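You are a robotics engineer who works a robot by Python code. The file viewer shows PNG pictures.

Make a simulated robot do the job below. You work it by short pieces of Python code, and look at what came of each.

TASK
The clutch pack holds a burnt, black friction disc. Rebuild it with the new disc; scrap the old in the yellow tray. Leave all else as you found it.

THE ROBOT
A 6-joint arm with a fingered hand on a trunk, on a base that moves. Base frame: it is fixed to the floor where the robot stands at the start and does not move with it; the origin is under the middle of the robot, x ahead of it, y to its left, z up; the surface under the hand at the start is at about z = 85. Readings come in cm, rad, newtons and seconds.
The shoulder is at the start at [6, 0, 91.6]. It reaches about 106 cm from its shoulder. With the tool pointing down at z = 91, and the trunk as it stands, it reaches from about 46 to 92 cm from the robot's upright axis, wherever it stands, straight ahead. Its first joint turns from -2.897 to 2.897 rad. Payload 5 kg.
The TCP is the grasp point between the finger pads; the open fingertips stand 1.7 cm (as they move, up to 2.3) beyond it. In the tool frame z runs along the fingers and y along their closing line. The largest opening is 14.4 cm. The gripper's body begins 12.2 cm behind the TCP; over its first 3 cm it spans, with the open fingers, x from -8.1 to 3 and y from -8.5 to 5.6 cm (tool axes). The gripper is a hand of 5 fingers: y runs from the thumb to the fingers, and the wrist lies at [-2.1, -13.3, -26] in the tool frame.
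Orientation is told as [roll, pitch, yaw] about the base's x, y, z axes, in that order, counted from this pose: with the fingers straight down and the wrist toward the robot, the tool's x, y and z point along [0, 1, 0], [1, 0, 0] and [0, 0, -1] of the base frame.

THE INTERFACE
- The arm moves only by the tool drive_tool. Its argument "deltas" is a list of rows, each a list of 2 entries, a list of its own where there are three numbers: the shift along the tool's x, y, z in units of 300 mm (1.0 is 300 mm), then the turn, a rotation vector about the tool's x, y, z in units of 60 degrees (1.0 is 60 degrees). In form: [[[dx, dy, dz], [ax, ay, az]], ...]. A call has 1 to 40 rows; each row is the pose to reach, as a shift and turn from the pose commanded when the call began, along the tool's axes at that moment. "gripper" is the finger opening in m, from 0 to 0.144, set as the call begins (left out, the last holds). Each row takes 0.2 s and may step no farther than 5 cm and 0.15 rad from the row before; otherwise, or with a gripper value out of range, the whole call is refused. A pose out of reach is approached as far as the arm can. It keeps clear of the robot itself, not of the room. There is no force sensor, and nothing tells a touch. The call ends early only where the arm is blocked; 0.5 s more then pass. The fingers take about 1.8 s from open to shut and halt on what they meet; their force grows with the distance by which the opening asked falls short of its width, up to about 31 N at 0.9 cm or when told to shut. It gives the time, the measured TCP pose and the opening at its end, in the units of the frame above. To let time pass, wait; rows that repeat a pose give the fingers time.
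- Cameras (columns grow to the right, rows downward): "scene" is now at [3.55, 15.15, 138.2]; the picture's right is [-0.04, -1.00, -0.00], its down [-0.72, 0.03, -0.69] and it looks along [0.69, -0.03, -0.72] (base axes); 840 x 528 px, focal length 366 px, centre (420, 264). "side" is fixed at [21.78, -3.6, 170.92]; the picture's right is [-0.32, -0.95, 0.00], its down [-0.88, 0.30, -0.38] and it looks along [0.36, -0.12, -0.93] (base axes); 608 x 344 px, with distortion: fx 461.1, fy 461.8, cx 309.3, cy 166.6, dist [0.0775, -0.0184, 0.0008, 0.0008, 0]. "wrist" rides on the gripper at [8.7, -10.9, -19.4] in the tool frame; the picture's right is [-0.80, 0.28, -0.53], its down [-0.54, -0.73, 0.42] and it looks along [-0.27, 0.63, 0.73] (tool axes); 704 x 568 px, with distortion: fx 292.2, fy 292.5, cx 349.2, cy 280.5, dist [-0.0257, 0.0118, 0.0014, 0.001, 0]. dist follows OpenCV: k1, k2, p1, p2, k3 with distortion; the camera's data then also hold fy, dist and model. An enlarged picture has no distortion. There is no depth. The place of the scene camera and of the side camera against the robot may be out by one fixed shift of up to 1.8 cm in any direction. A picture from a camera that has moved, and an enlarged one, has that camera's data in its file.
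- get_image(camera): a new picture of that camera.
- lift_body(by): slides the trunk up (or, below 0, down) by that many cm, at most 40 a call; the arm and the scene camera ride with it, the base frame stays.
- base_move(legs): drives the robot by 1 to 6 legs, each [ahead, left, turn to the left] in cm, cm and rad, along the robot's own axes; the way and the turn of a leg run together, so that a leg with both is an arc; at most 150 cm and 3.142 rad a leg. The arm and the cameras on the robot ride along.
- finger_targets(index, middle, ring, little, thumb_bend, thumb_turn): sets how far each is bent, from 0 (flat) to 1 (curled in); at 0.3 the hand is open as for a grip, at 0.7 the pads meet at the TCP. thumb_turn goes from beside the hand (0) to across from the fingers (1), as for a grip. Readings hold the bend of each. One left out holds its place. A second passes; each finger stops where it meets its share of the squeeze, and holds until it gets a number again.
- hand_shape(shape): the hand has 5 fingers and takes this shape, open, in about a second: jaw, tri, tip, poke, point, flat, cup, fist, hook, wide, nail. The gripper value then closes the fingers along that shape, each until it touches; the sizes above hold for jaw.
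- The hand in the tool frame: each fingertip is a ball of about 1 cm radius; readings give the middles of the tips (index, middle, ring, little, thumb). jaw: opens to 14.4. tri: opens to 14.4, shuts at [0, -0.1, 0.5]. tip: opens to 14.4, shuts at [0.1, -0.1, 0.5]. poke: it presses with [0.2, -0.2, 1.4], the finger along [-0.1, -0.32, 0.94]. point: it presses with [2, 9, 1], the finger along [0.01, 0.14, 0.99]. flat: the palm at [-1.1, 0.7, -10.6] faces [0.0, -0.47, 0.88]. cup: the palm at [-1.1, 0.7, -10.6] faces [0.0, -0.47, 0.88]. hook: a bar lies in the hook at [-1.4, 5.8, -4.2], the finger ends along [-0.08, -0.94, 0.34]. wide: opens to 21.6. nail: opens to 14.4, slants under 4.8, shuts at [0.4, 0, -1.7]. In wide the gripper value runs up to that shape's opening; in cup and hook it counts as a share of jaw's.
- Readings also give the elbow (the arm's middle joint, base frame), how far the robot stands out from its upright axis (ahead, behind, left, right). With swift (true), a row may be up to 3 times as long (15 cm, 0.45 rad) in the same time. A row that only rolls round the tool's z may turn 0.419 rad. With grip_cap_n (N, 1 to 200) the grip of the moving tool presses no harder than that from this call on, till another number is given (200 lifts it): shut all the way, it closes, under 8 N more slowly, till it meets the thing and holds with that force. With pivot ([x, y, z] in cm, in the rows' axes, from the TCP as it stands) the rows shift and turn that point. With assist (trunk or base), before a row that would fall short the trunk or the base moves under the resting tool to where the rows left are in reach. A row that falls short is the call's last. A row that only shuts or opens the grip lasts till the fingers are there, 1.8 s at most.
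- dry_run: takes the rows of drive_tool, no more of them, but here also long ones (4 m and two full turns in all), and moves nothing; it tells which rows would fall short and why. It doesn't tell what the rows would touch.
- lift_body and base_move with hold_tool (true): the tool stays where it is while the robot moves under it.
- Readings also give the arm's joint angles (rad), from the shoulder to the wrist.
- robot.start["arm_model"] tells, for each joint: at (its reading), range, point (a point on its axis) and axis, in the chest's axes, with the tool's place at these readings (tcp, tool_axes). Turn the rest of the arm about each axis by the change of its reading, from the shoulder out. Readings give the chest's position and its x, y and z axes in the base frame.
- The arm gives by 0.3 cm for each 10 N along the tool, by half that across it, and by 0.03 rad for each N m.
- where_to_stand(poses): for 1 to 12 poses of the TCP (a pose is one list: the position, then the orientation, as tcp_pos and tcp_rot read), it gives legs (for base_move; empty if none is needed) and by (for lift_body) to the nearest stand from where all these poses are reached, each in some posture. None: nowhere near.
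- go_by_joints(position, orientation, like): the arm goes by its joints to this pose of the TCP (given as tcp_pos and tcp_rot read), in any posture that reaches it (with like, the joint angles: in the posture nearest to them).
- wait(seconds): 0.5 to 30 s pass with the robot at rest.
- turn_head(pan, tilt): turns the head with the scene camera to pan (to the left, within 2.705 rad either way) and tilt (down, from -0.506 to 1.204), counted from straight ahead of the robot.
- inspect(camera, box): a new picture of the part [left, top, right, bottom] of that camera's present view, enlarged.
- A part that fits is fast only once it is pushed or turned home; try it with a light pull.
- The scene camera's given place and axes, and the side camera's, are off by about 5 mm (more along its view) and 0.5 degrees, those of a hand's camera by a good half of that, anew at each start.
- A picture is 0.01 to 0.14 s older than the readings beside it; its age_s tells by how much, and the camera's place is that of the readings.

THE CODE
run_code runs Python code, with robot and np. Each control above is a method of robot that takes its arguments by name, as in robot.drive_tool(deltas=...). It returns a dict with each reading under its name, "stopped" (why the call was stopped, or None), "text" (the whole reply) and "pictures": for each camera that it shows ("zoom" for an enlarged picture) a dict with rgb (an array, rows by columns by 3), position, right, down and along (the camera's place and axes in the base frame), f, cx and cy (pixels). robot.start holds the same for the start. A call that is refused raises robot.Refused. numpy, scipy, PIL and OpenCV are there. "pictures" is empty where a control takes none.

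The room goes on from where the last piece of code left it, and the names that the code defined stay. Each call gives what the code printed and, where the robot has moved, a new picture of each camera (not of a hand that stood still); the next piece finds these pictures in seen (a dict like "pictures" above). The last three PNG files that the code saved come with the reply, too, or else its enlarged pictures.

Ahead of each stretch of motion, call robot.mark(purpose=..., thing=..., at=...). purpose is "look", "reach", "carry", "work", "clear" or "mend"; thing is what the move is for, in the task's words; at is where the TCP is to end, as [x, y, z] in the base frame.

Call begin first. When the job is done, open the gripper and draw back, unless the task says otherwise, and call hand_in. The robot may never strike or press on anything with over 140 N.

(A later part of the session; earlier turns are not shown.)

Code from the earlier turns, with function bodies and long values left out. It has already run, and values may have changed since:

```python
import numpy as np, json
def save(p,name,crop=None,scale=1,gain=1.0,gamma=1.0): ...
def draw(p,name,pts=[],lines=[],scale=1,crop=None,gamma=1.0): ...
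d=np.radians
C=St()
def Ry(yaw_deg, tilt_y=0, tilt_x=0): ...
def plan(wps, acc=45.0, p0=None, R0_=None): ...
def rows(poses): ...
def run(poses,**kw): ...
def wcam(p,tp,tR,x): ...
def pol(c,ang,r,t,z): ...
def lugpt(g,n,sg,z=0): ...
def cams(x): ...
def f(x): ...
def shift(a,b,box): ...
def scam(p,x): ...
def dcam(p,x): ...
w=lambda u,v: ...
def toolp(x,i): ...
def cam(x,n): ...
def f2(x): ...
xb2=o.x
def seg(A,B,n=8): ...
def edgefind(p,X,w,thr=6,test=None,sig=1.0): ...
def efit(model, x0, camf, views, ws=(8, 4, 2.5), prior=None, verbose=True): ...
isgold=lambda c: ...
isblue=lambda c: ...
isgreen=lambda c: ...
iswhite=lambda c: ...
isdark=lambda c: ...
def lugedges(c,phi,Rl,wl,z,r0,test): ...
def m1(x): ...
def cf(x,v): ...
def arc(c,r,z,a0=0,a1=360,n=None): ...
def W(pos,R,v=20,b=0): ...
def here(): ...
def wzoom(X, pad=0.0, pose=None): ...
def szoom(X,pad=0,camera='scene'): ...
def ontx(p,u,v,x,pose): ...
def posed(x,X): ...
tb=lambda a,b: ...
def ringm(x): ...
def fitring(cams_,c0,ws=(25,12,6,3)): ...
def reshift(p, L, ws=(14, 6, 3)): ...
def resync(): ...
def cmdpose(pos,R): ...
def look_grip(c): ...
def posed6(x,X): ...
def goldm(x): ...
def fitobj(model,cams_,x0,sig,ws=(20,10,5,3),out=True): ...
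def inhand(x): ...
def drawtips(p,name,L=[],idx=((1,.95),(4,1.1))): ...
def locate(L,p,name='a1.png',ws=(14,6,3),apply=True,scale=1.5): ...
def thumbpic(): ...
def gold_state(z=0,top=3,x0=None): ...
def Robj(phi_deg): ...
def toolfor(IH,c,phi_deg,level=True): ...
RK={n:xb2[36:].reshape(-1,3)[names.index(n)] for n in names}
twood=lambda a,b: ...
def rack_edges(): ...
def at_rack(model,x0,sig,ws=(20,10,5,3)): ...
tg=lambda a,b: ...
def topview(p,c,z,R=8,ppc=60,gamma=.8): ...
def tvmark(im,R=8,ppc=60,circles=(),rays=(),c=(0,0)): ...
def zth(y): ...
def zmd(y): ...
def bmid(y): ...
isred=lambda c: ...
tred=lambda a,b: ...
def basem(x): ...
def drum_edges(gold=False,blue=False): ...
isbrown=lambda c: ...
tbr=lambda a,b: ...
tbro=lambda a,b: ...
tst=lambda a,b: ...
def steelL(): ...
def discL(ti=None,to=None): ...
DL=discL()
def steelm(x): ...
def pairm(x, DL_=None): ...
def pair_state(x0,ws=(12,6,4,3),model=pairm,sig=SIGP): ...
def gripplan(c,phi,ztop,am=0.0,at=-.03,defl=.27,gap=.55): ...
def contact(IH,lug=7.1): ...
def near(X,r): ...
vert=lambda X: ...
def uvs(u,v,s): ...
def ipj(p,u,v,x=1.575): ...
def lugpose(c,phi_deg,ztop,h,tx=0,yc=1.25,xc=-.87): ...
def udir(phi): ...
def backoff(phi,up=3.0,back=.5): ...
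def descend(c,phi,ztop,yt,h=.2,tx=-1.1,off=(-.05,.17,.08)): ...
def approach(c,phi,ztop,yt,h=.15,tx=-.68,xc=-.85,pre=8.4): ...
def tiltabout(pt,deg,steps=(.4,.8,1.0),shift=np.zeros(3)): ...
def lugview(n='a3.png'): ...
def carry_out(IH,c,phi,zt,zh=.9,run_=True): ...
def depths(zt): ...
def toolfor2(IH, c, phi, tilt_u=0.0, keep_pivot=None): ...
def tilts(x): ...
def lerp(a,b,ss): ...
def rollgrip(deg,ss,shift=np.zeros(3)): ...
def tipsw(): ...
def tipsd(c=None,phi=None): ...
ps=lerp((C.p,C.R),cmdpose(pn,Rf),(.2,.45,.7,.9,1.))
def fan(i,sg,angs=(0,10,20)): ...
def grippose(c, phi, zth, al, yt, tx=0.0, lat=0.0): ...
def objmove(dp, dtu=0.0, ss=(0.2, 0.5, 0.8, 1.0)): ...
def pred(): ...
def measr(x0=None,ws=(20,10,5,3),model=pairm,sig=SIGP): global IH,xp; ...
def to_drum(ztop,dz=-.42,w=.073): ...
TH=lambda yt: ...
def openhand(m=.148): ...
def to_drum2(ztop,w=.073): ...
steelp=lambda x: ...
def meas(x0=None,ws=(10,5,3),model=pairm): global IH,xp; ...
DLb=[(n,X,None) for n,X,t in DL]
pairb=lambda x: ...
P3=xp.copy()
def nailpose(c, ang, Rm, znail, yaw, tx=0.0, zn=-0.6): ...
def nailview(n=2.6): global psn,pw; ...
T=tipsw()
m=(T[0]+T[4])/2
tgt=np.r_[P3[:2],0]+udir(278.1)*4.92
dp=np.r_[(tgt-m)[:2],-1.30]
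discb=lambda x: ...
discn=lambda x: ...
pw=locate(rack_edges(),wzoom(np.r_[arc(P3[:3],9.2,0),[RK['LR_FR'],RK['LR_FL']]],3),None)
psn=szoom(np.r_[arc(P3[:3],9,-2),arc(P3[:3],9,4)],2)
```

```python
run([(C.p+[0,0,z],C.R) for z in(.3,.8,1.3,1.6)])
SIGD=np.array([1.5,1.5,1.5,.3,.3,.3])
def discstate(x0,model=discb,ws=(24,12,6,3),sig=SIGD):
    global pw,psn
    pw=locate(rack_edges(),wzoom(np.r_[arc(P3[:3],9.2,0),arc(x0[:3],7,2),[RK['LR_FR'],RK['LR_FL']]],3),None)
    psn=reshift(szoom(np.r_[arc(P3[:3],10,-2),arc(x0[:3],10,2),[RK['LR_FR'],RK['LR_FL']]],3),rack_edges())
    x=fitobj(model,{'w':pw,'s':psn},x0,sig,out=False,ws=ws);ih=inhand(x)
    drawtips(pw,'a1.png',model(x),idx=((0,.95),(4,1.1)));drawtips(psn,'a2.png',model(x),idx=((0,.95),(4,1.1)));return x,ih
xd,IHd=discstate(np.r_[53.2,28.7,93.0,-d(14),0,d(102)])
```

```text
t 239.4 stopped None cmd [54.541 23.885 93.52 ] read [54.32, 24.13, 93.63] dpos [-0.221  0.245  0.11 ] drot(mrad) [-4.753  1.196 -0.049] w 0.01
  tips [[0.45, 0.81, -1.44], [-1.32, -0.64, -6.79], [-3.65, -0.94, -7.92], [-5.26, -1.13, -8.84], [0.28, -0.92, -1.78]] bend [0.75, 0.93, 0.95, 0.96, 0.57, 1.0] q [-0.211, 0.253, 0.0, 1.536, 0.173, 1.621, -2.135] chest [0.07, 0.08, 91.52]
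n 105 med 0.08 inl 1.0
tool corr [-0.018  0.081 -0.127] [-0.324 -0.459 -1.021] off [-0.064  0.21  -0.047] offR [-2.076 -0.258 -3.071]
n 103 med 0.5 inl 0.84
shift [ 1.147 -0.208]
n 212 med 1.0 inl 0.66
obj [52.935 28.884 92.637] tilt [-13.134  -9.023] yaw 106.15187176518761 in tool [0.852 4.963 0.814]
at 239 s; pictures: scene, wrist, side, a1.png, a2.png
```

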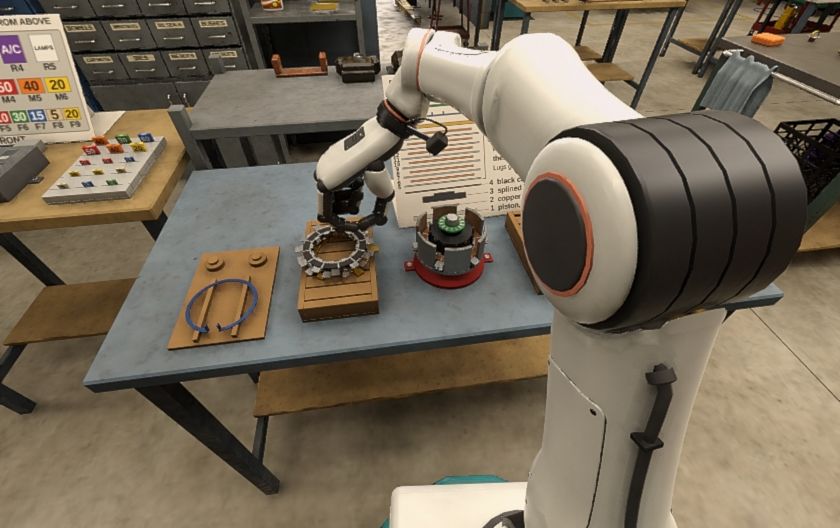

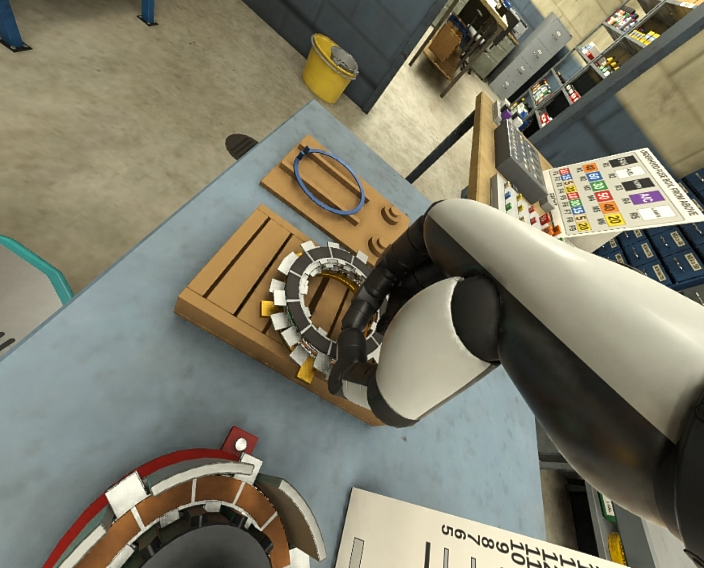

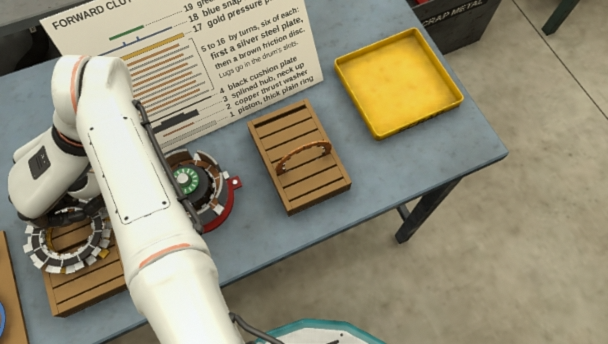

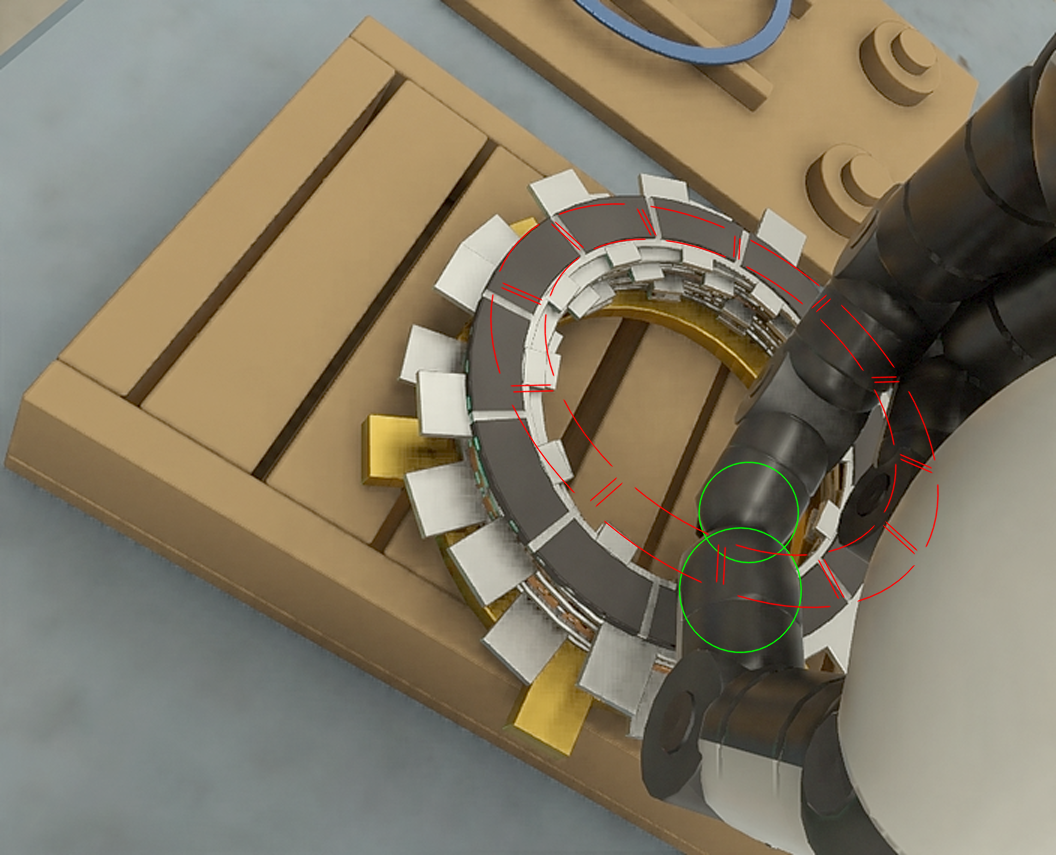

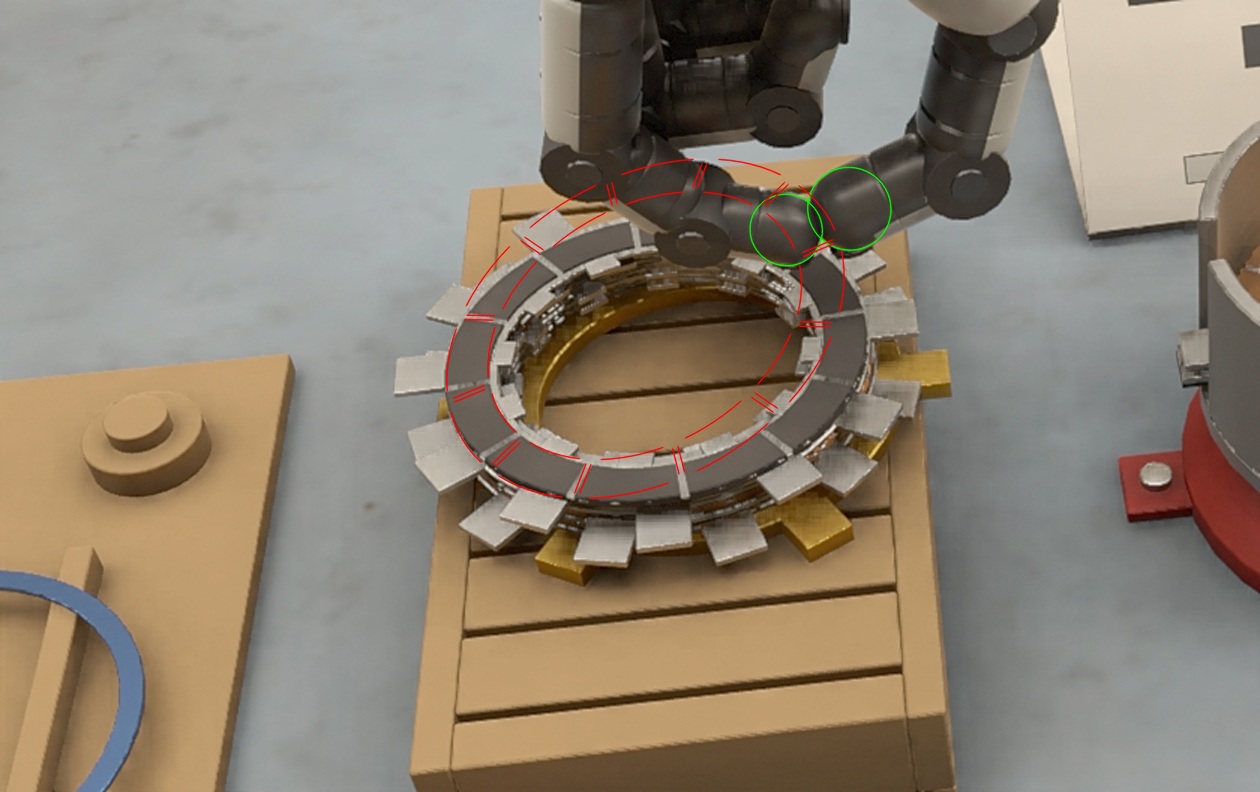

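```python
xd,IHd=discstate(np.r_[53.1,28.9,91.46,0,0,d(104)],ws=(16,8,5,3),sig=np.array([1,1,.1,.01,.01,.2]))
xs=fitobj(steelm,{'w':pw,'s':psn},P3[:6],np.array([.5,.5,.1,.01,.01,.1]),out=False,ws=(8,5,3));print(xs,np.degrees(xs[5]))
p=szoom(near(np.array([53.5,24.5,91.3]),2.5));save(p,'a3.png',gamma=.6,scale=1.3)
```

```text
n 109 med 0.08 inl 1.0
tool corr [ 0.001  0.009 -0.005] [-0.205 -0.553 -0.673] off [-0.063  0.219 -0.052] offR [-1.956 -0.352 -2.724]
n 100 med 0.42 inl 0.83
shift [ 0.979 -0.18 ]
n 387 med 0.58 inl 0.82
obj [52.975 28.699 91.488] tilt [-0.338  0.328] yaw 104.33683149238662 in tool [0.84  4.77  1.958]
n 191 med 0.44 inl 0.93
[53.463 28.759 91.215 -0.003  0.     1.711] 98.04329368125926
at 239 s; pictures: a1.png, a2.png, a3.png
```

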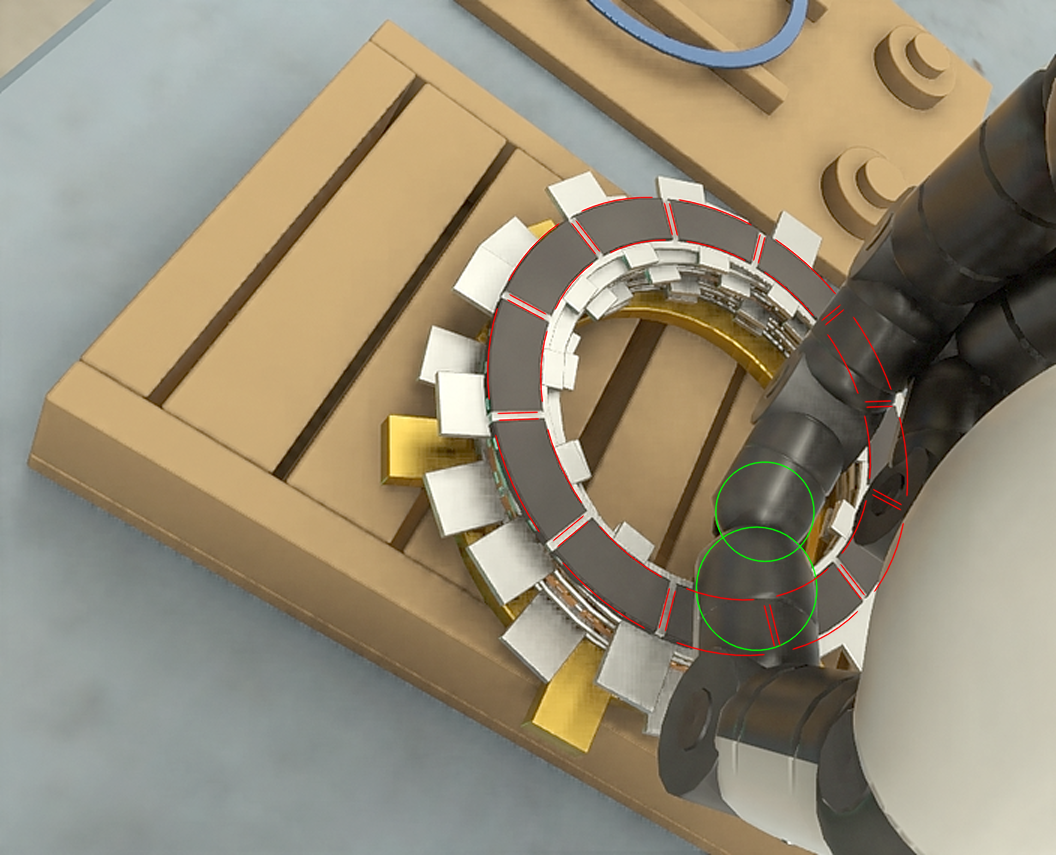

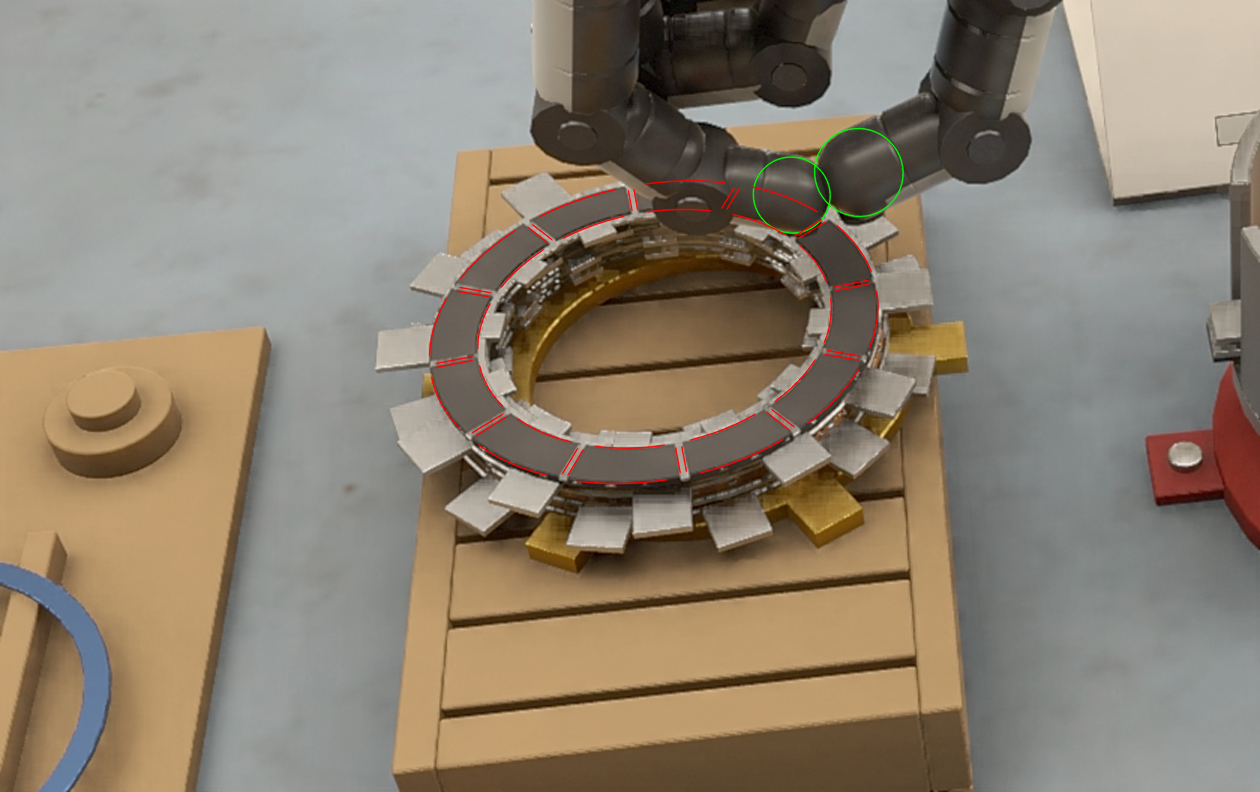

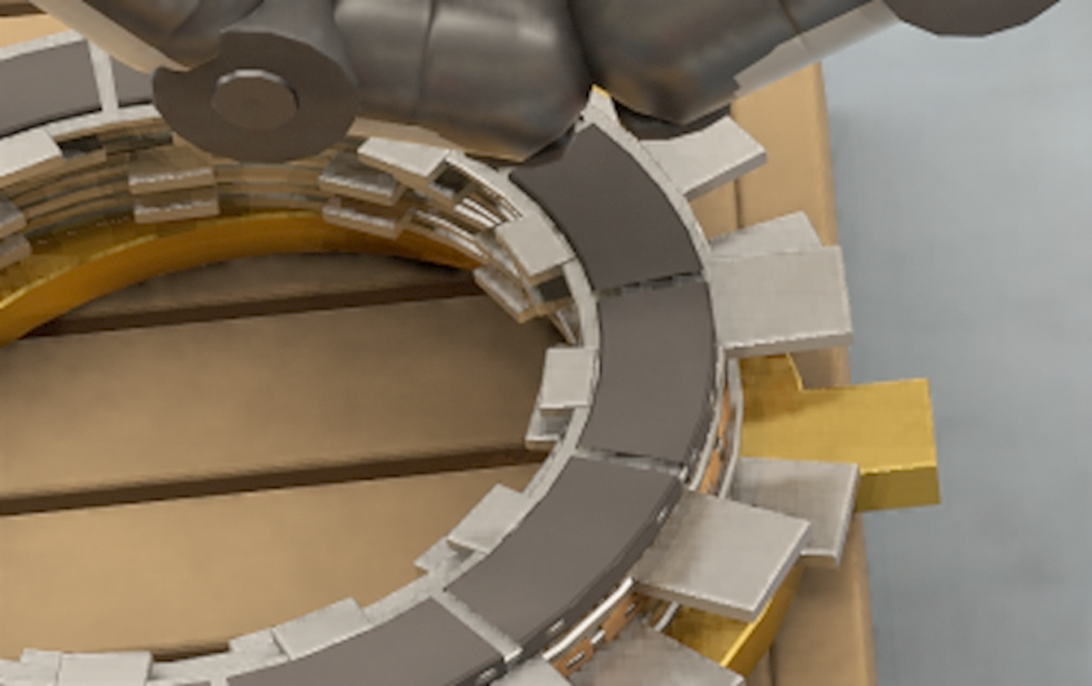

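```python
ps_=toolp(xb2,1);pp_=cam(xb2,'H1s');kk=1/1.5
J={n:ontx(pp_,u*kk,v*kk,x,ps_) for n,u,v,x in(('mDIP',580,275,-.2),('mPIP',290,292,-.2),('iDIP',276,490,1.45),('iPIP',142,323,1.6),('tIP',1029,396,1.5))}
aD=104.3;uD=udir(aD);Rt=Ry(aD,0,15.)
thb=np.array([.32,-2.35,-1.8])
pA=np.r_[xd[:2],91.19+1.27]-uD*6.5-Rt@thb
for n,X in list(J.items())+[('idx',np.array([.33,2.25,-1.6]))]:
    q=pA+Rt@(X-[0,.3,0]*np.sign(X[1])*(n!='idx')*0);print(n,np.round(X,2),'u %.2f z %.2f'%((q-xs[:3])@uD,q[2]))
robot.mark(purpose='mend',thing='burnt friction disc',at=list(map(float,pA)))
ps=plan([W(pA+[0,0,1.8],Rt,8,.7),W(pA,Rt,4)],25);print(len(ps),robot.dry_run(deltas=rows(ps))['text'][:40])
run(ps,gripper=.024,grip_cap_n=12)
pw=locate(rack_edges(),wzoom(np.r_[arc(P3[:3],9.2,0),[RK['LR_FR'],RK['LR_FL']]],3),None)
nailview(2.8)
```

```text
Traceback (most recent call last):
  File "code156", line 8, in <module>
    q=pA+Rt@(X-[0,.3,0]*np.sign(X[1])*(n!='idx')*0);print(n,np.round(X,2),'u %.2f z %.2f'%((q-xs[:3])@uD,q[2]))
               ~~~~~~~~^~~~~~~~~~~~~~
TypeError: can't multiply sequence by non-int of type 'numpy.float64'
at 239 s; pictures: none, as the robot has not moved
```

```python
for n,X in list(J.items())+[('idx',np.array([.33,2.25,-1.6]))]:
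    q=pA+Rt@X;print(n,np.round(X,2),'u %.2f z %.2f'%((q-xs[:3])@uD,q[2]))
print(pA)
```

```text
mDIP [-0.2   0.57 -4.37] u -2.95 z 94.18
mPIP [-0.2   4.66 -4.45] u 1.02 z 93.20
iDIP [ 1.45  5.07 -2.34] u 0.87 z 91.06
iPIP [ 1.6   6.94 -5.32] u 3.45 z 93.46
tIP [ 1.5  -5.62 -2.95] u -9.30 z 94.42
idx [ 0.33  2.25 -1.6 ] u -2.05 z 91.08
[54.445 24.227 90.113]
at 239 s; pictures: none, as the robot has not moved
```

```python
Rt=Ry(aD,0,13.);pA=np.r_[xd[:2],91.19+1.27]-uD*6.5-Rt@thb
robot.mark(purpose='mend',thing='burnt friction disc',at=list(map(float,pA)))
ps=plan([W(pA+[0,0,2.2],Rt,6,.7),W(pA,Rt,4)],20);print(len(ps),robot.dry_run(deltas=rows(ps))['text'][:40])
run(ps,gripper=.024,grip_cap_n=12)
pw=locate(rack_edges(),wzoom(np.r_[arc(P3[:3],9.2,0),[RK['LR_FR'],RK['LR_FL']]],3),None)
nailview(2.8)
```

```text
11 every row is in reach
fingertips at the 
t 241.9 stopped None cmd [54.488 24.087 90.23 ] read [54.36, 24.34, 90.31] dpos [-0.128  0.253  0.08 ] drot(mrad) [ 0.603  1.311 -1.324] w 2.28
  tips [[0.35, 2.13, -1.41], [-1.21, -0.56, -6.7], [-3.46, -1.04, -7.92], [-5.26, -1.13, -8.84], [0.33, -2.27, -1.8]] bend [0.72, 0.93, 0.95, 0.96, 0.48, 1.0] q [-0.326, 0.302, 0.0, 1.497, -0.038, 1.59, -2.068] chest [0.07, 0.09, 91.52]
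n 107 med 0.06 inl 1.0
tool corr [-0.031 -0.01   0.067] [-0.142 -0.229 -0.721] off [-0.093  0.209  0.015] offR [ 3.463  0.081 -4.043]
n 97 med 0.4 inl 0.77
shift [ 1.516 -0.208]
[[53.467 26.524 91.152]
 [54.519 22.451 92.499]]
at 242 s; pictures: scene, wrist, side, a1.png, a2.png
```

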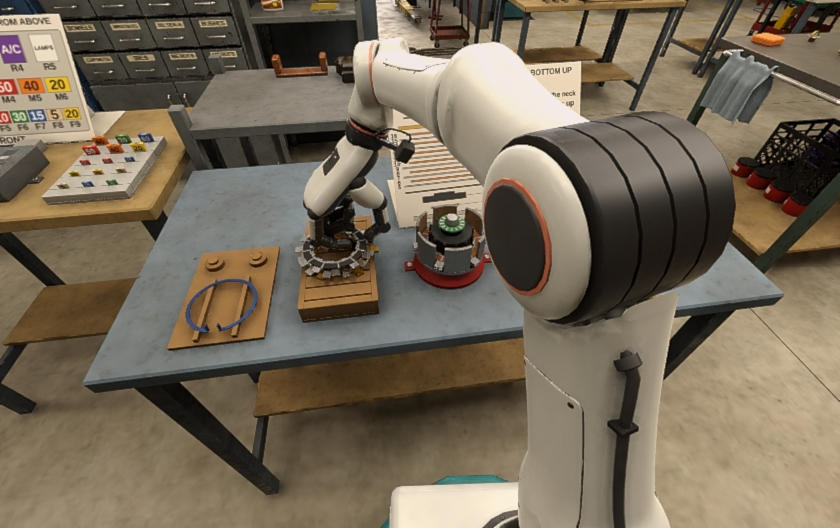

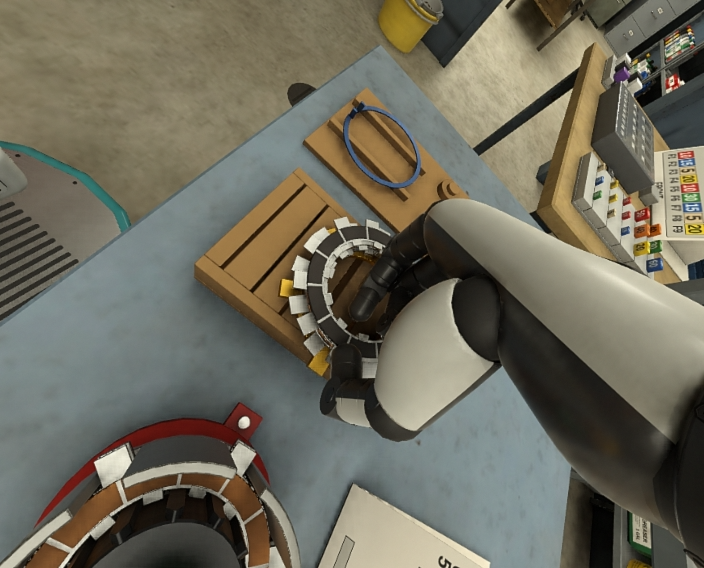

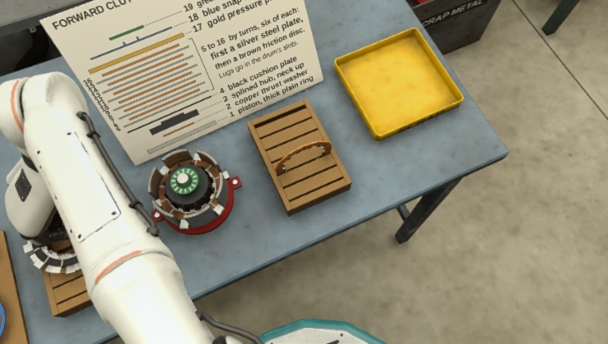

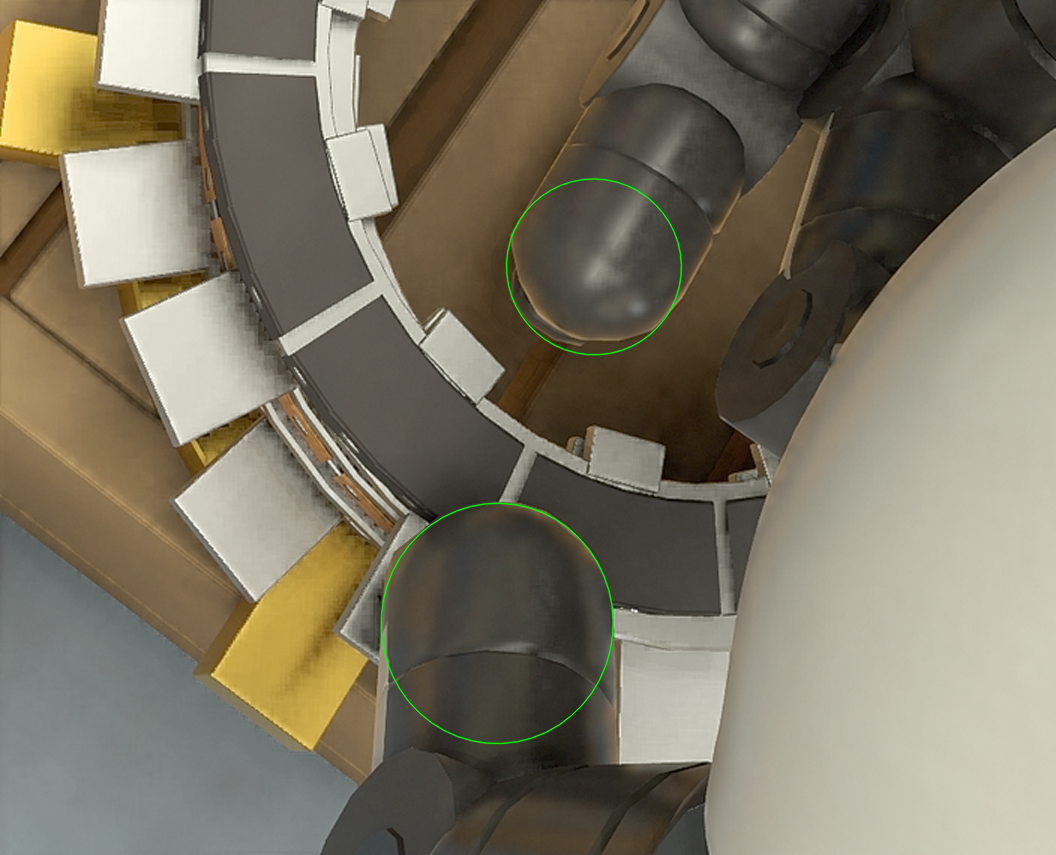

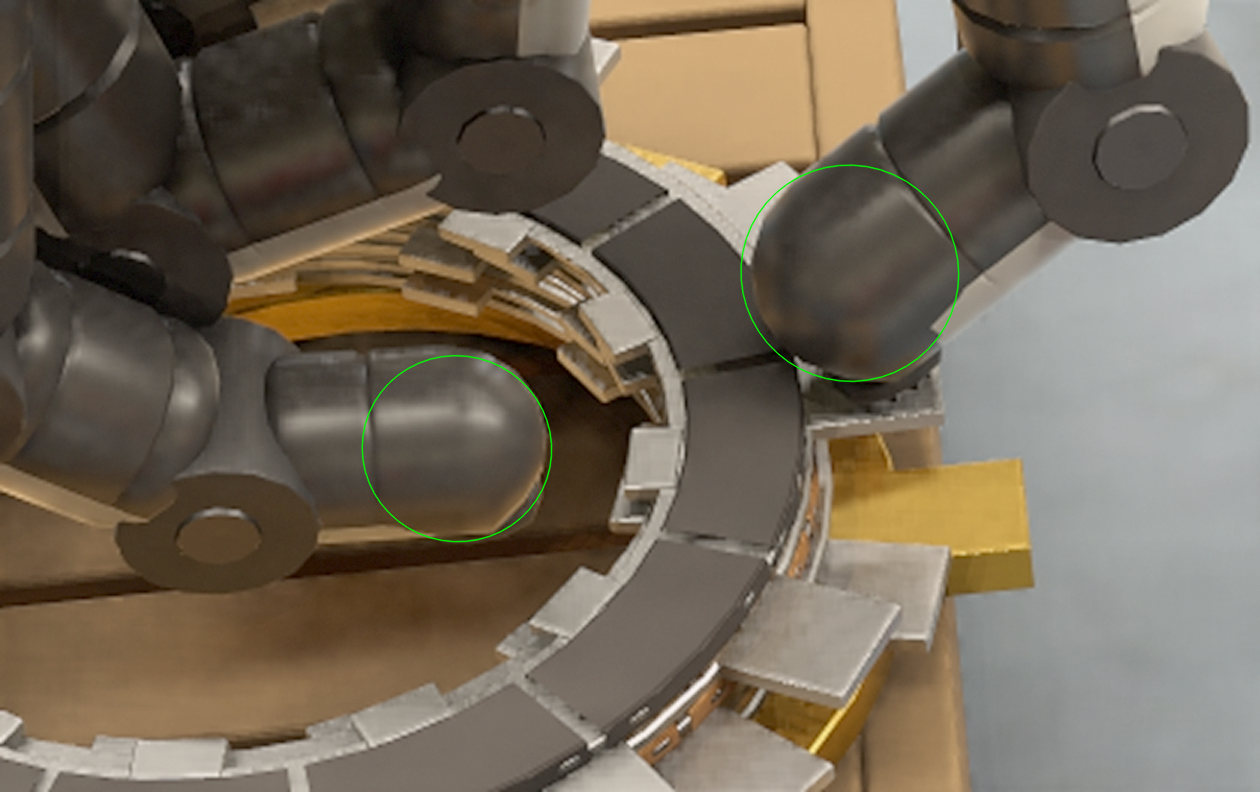

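```python
robot.mark(purpose='work',thing='burnt friction disc',at=list(map(float,C.p+uD*1.3)))
run([(C.p+(uD*1.3+np.array([0,0,.05]))*s,C.R) for s in(.15,.4,.65,.88,1.)],gripper=.014)
x0=xd.copy();x0[:3]+=uD*1.35
xd,IHd=discstate(x0,ws=(16,8,5,3),sig=np.array([1,1,.1,.01,.01,.2]))
xs=fitobj(steelm,{'w':pw,'s':psn},xs,np.array([.5,.5,.1,.01,.01,.1]),out=False,ws=(8,5,3));print(xs,np.degrees(xs[5]))
draw(psn,'a3.png',lines=[(X,(255,0,0)) for _,X,_ in discb(xd)+steelm(xs)],scale=1.3,gamma=.7)
nailview(2.6)
```

```text
t 243.4 stopped None cmd [54.166 25.346 90.28 ] read [54.12, 25.47, 90.32] dpos [-0.046  0.124  0.04 ] drot(mrad) [ 2.54   1.809 -1.323] w 1.14
  tips [[0.42, 1.54, -1.58], [-1.29, -0.47, -7.62], [-3.66, -0.82, -8.8], [-5.18, -1.05, -9.66], [0.32, -1.61, -1.86]] bend [0.74, 0.98, 0.99, 1.0, 0.52, 1.0] q [-0.349, 0.305, 0.0, 1.491, -0.035, 1.581, -2.044] chest [0.07, 0.09, 91.51]
n 105 med 0.07 inl 1.0
tool corr [ 0.063 -0.032  0.   ] [-0.252 -0.247 -0.847] off [-0.03   0.177  0.016] offR [ 5.291  0.559 -4.166]
n 81 med 0.3 inl 0.85
shift [ 3.236 -0.516]
n 329 med 0.72 inl 0.74
obj [52.137 30.231 91.484] tilt [0.532 0.393] yaw 110.25516856728657 in tool [ 0.781  4.675 -2.262]
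n 115 med 0.41 inl 0.86
[53.447 28.87  91.244  0.01  -0.     1.717] 98.3902839187972
n 82 med 0.29 inl 0.85
shift [ 3.215 -0.5  ]
[[53.274 27.21  91.501]
 [54.111 24.314 92.461]]
at 243 s; pictures: scene, wrist, side, a3.png, a1.png, a2.png
```

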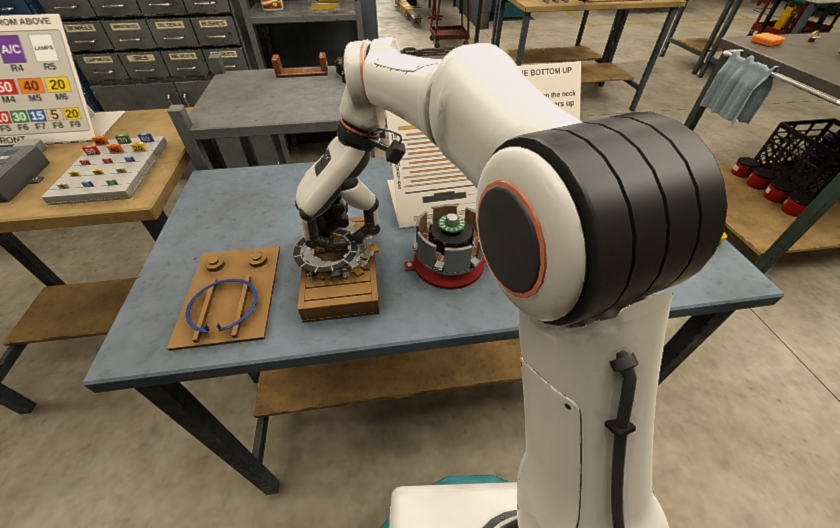

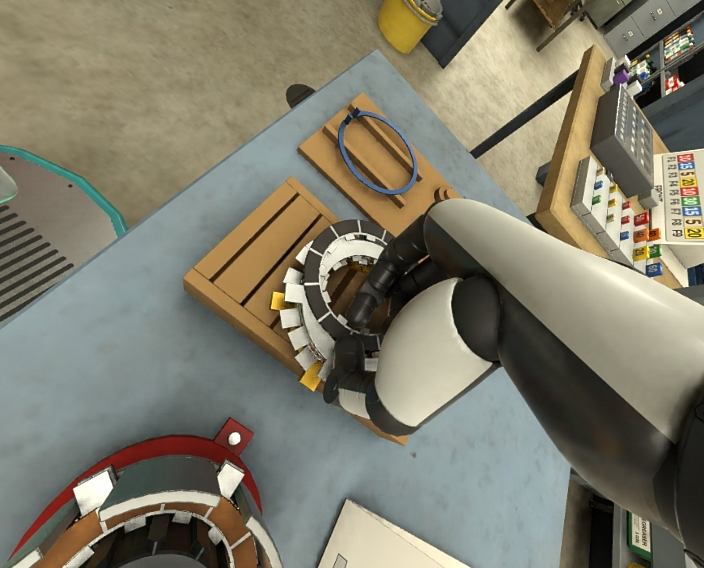

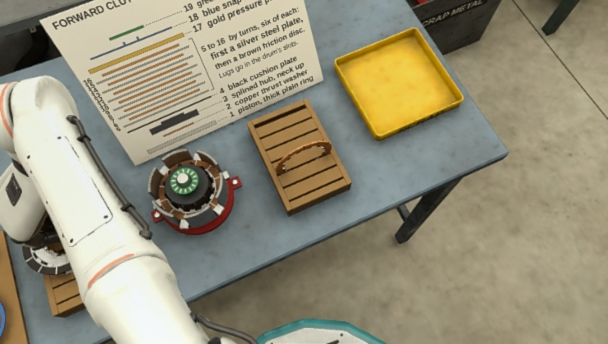

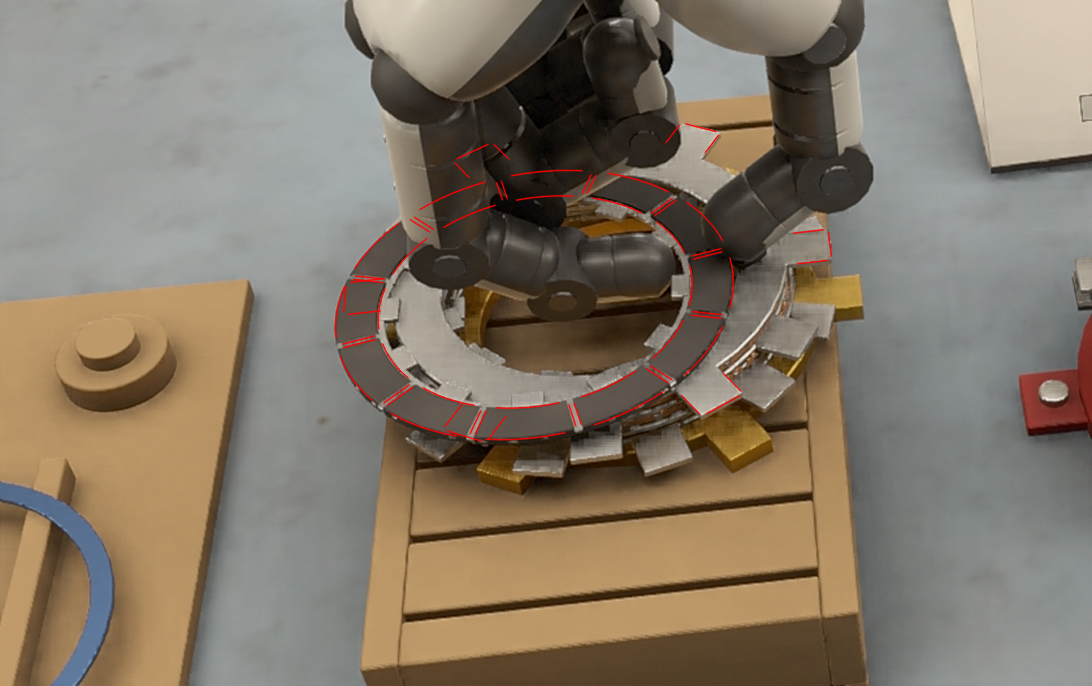

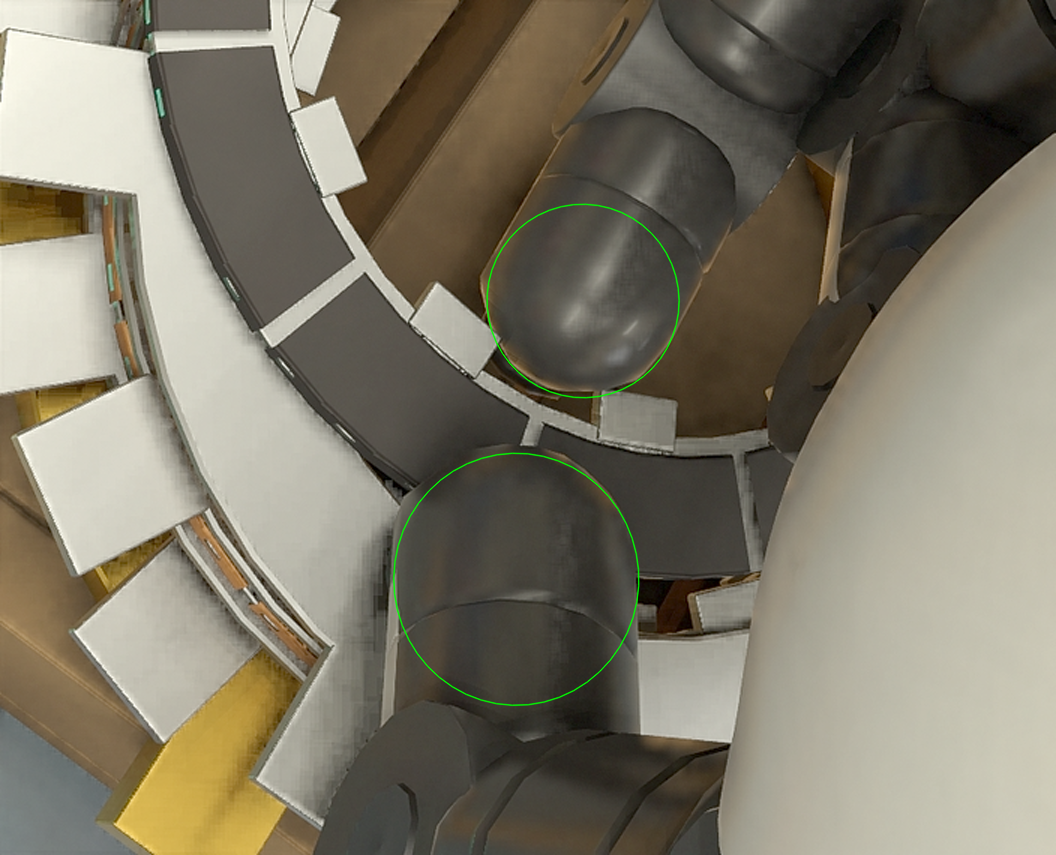

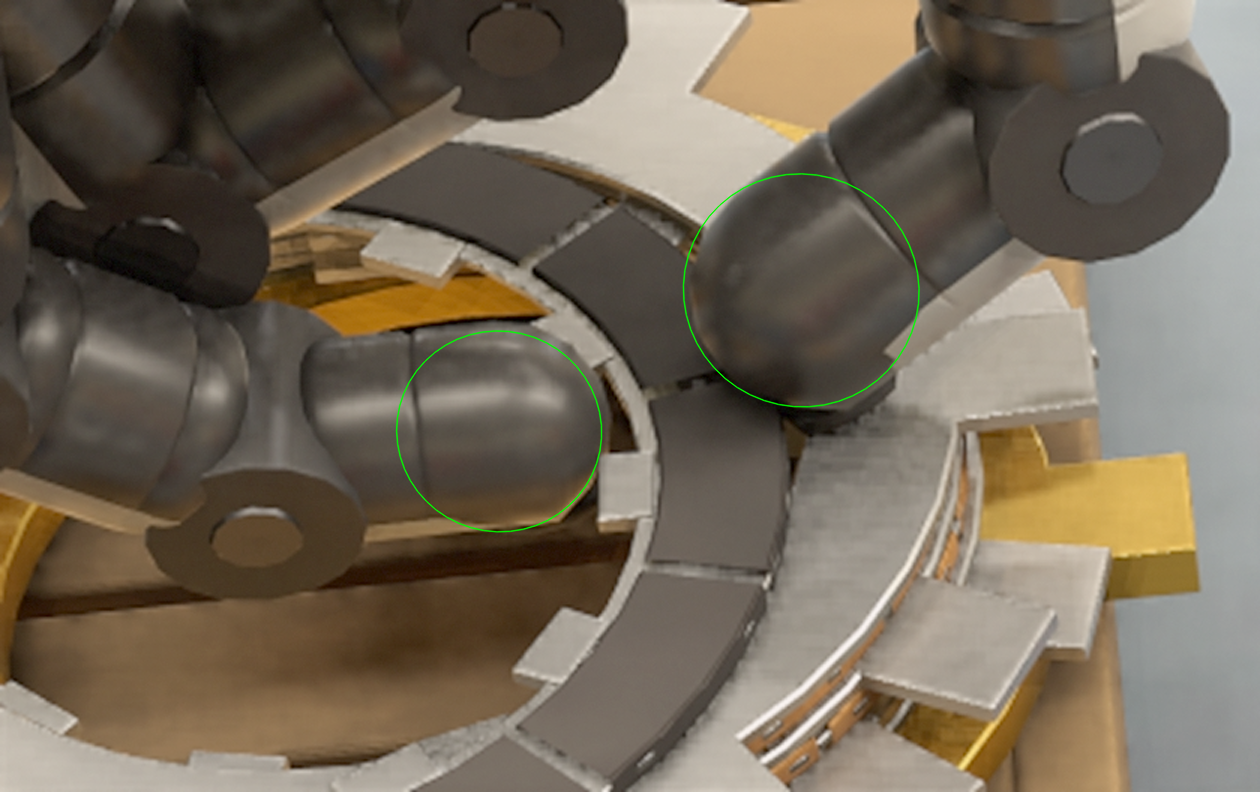

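```python
run([(C.p+[0,0,.03],C.R)]*3,gripper=0.0,grip_cap_n=12)
xd,IHd=discstate(xd,ws=(20,10,5,3))
draw(psn,'a3.png',lines=[(X,(255,0,0)) for _,X,_ in discb(xd)],scale=1.3,gamma=.7)
nailview(2.6)
```

```text
t 244.7 stopped None cmd [54.166 25.346 90.31 ] read [54.12, 25.47, 90.36] dpos [-0.046  0.124  0.05 ] drot(mrad) [ 2.54   1.809 -1.323] w 0.88
  tips [[0.42, 1.54, -1.58], [-1.23, -0.53, -8.2], [-3.67, -0.87, -9.17], [-5.13, -0.95, -9.84], [0.22, -1.47, -1.81]] bend [0.74, 1.0, 1.0, 1.0, 0.54, 1.0] q [-0.349, 0.304, 0.0, 1.491, -0.035, 1.583, -2.044] chest [0.06, 0.09, 91.52]
n 108 med 0.08 inl 0.98
tool corr [-0.008 -0.004  0.022] [-0.129 -0.095 -0.951] off [-0.038  0.172  0.037] offR [ 5.414  0.71  -4.27 ]
n 79 med 0.3 inl 0.85
shift [ 3.279 -0.513]
n 325 med 0.65 inl 0.78
obj [52.151 30.3   91.487] tilt [0.336 0.412] yaw 110.20523931414041 in tool [ 0.742  4.749 -2.228]
n 81 med 0.32 inl 0.85
shift [ 3.175 -0.491]
[[53.267 27.206 91.554]
 [54.169 24.456 92.434]]
at 245 s; pictures: scene, wrist, side, a3.png, a1.png, a2.png
```

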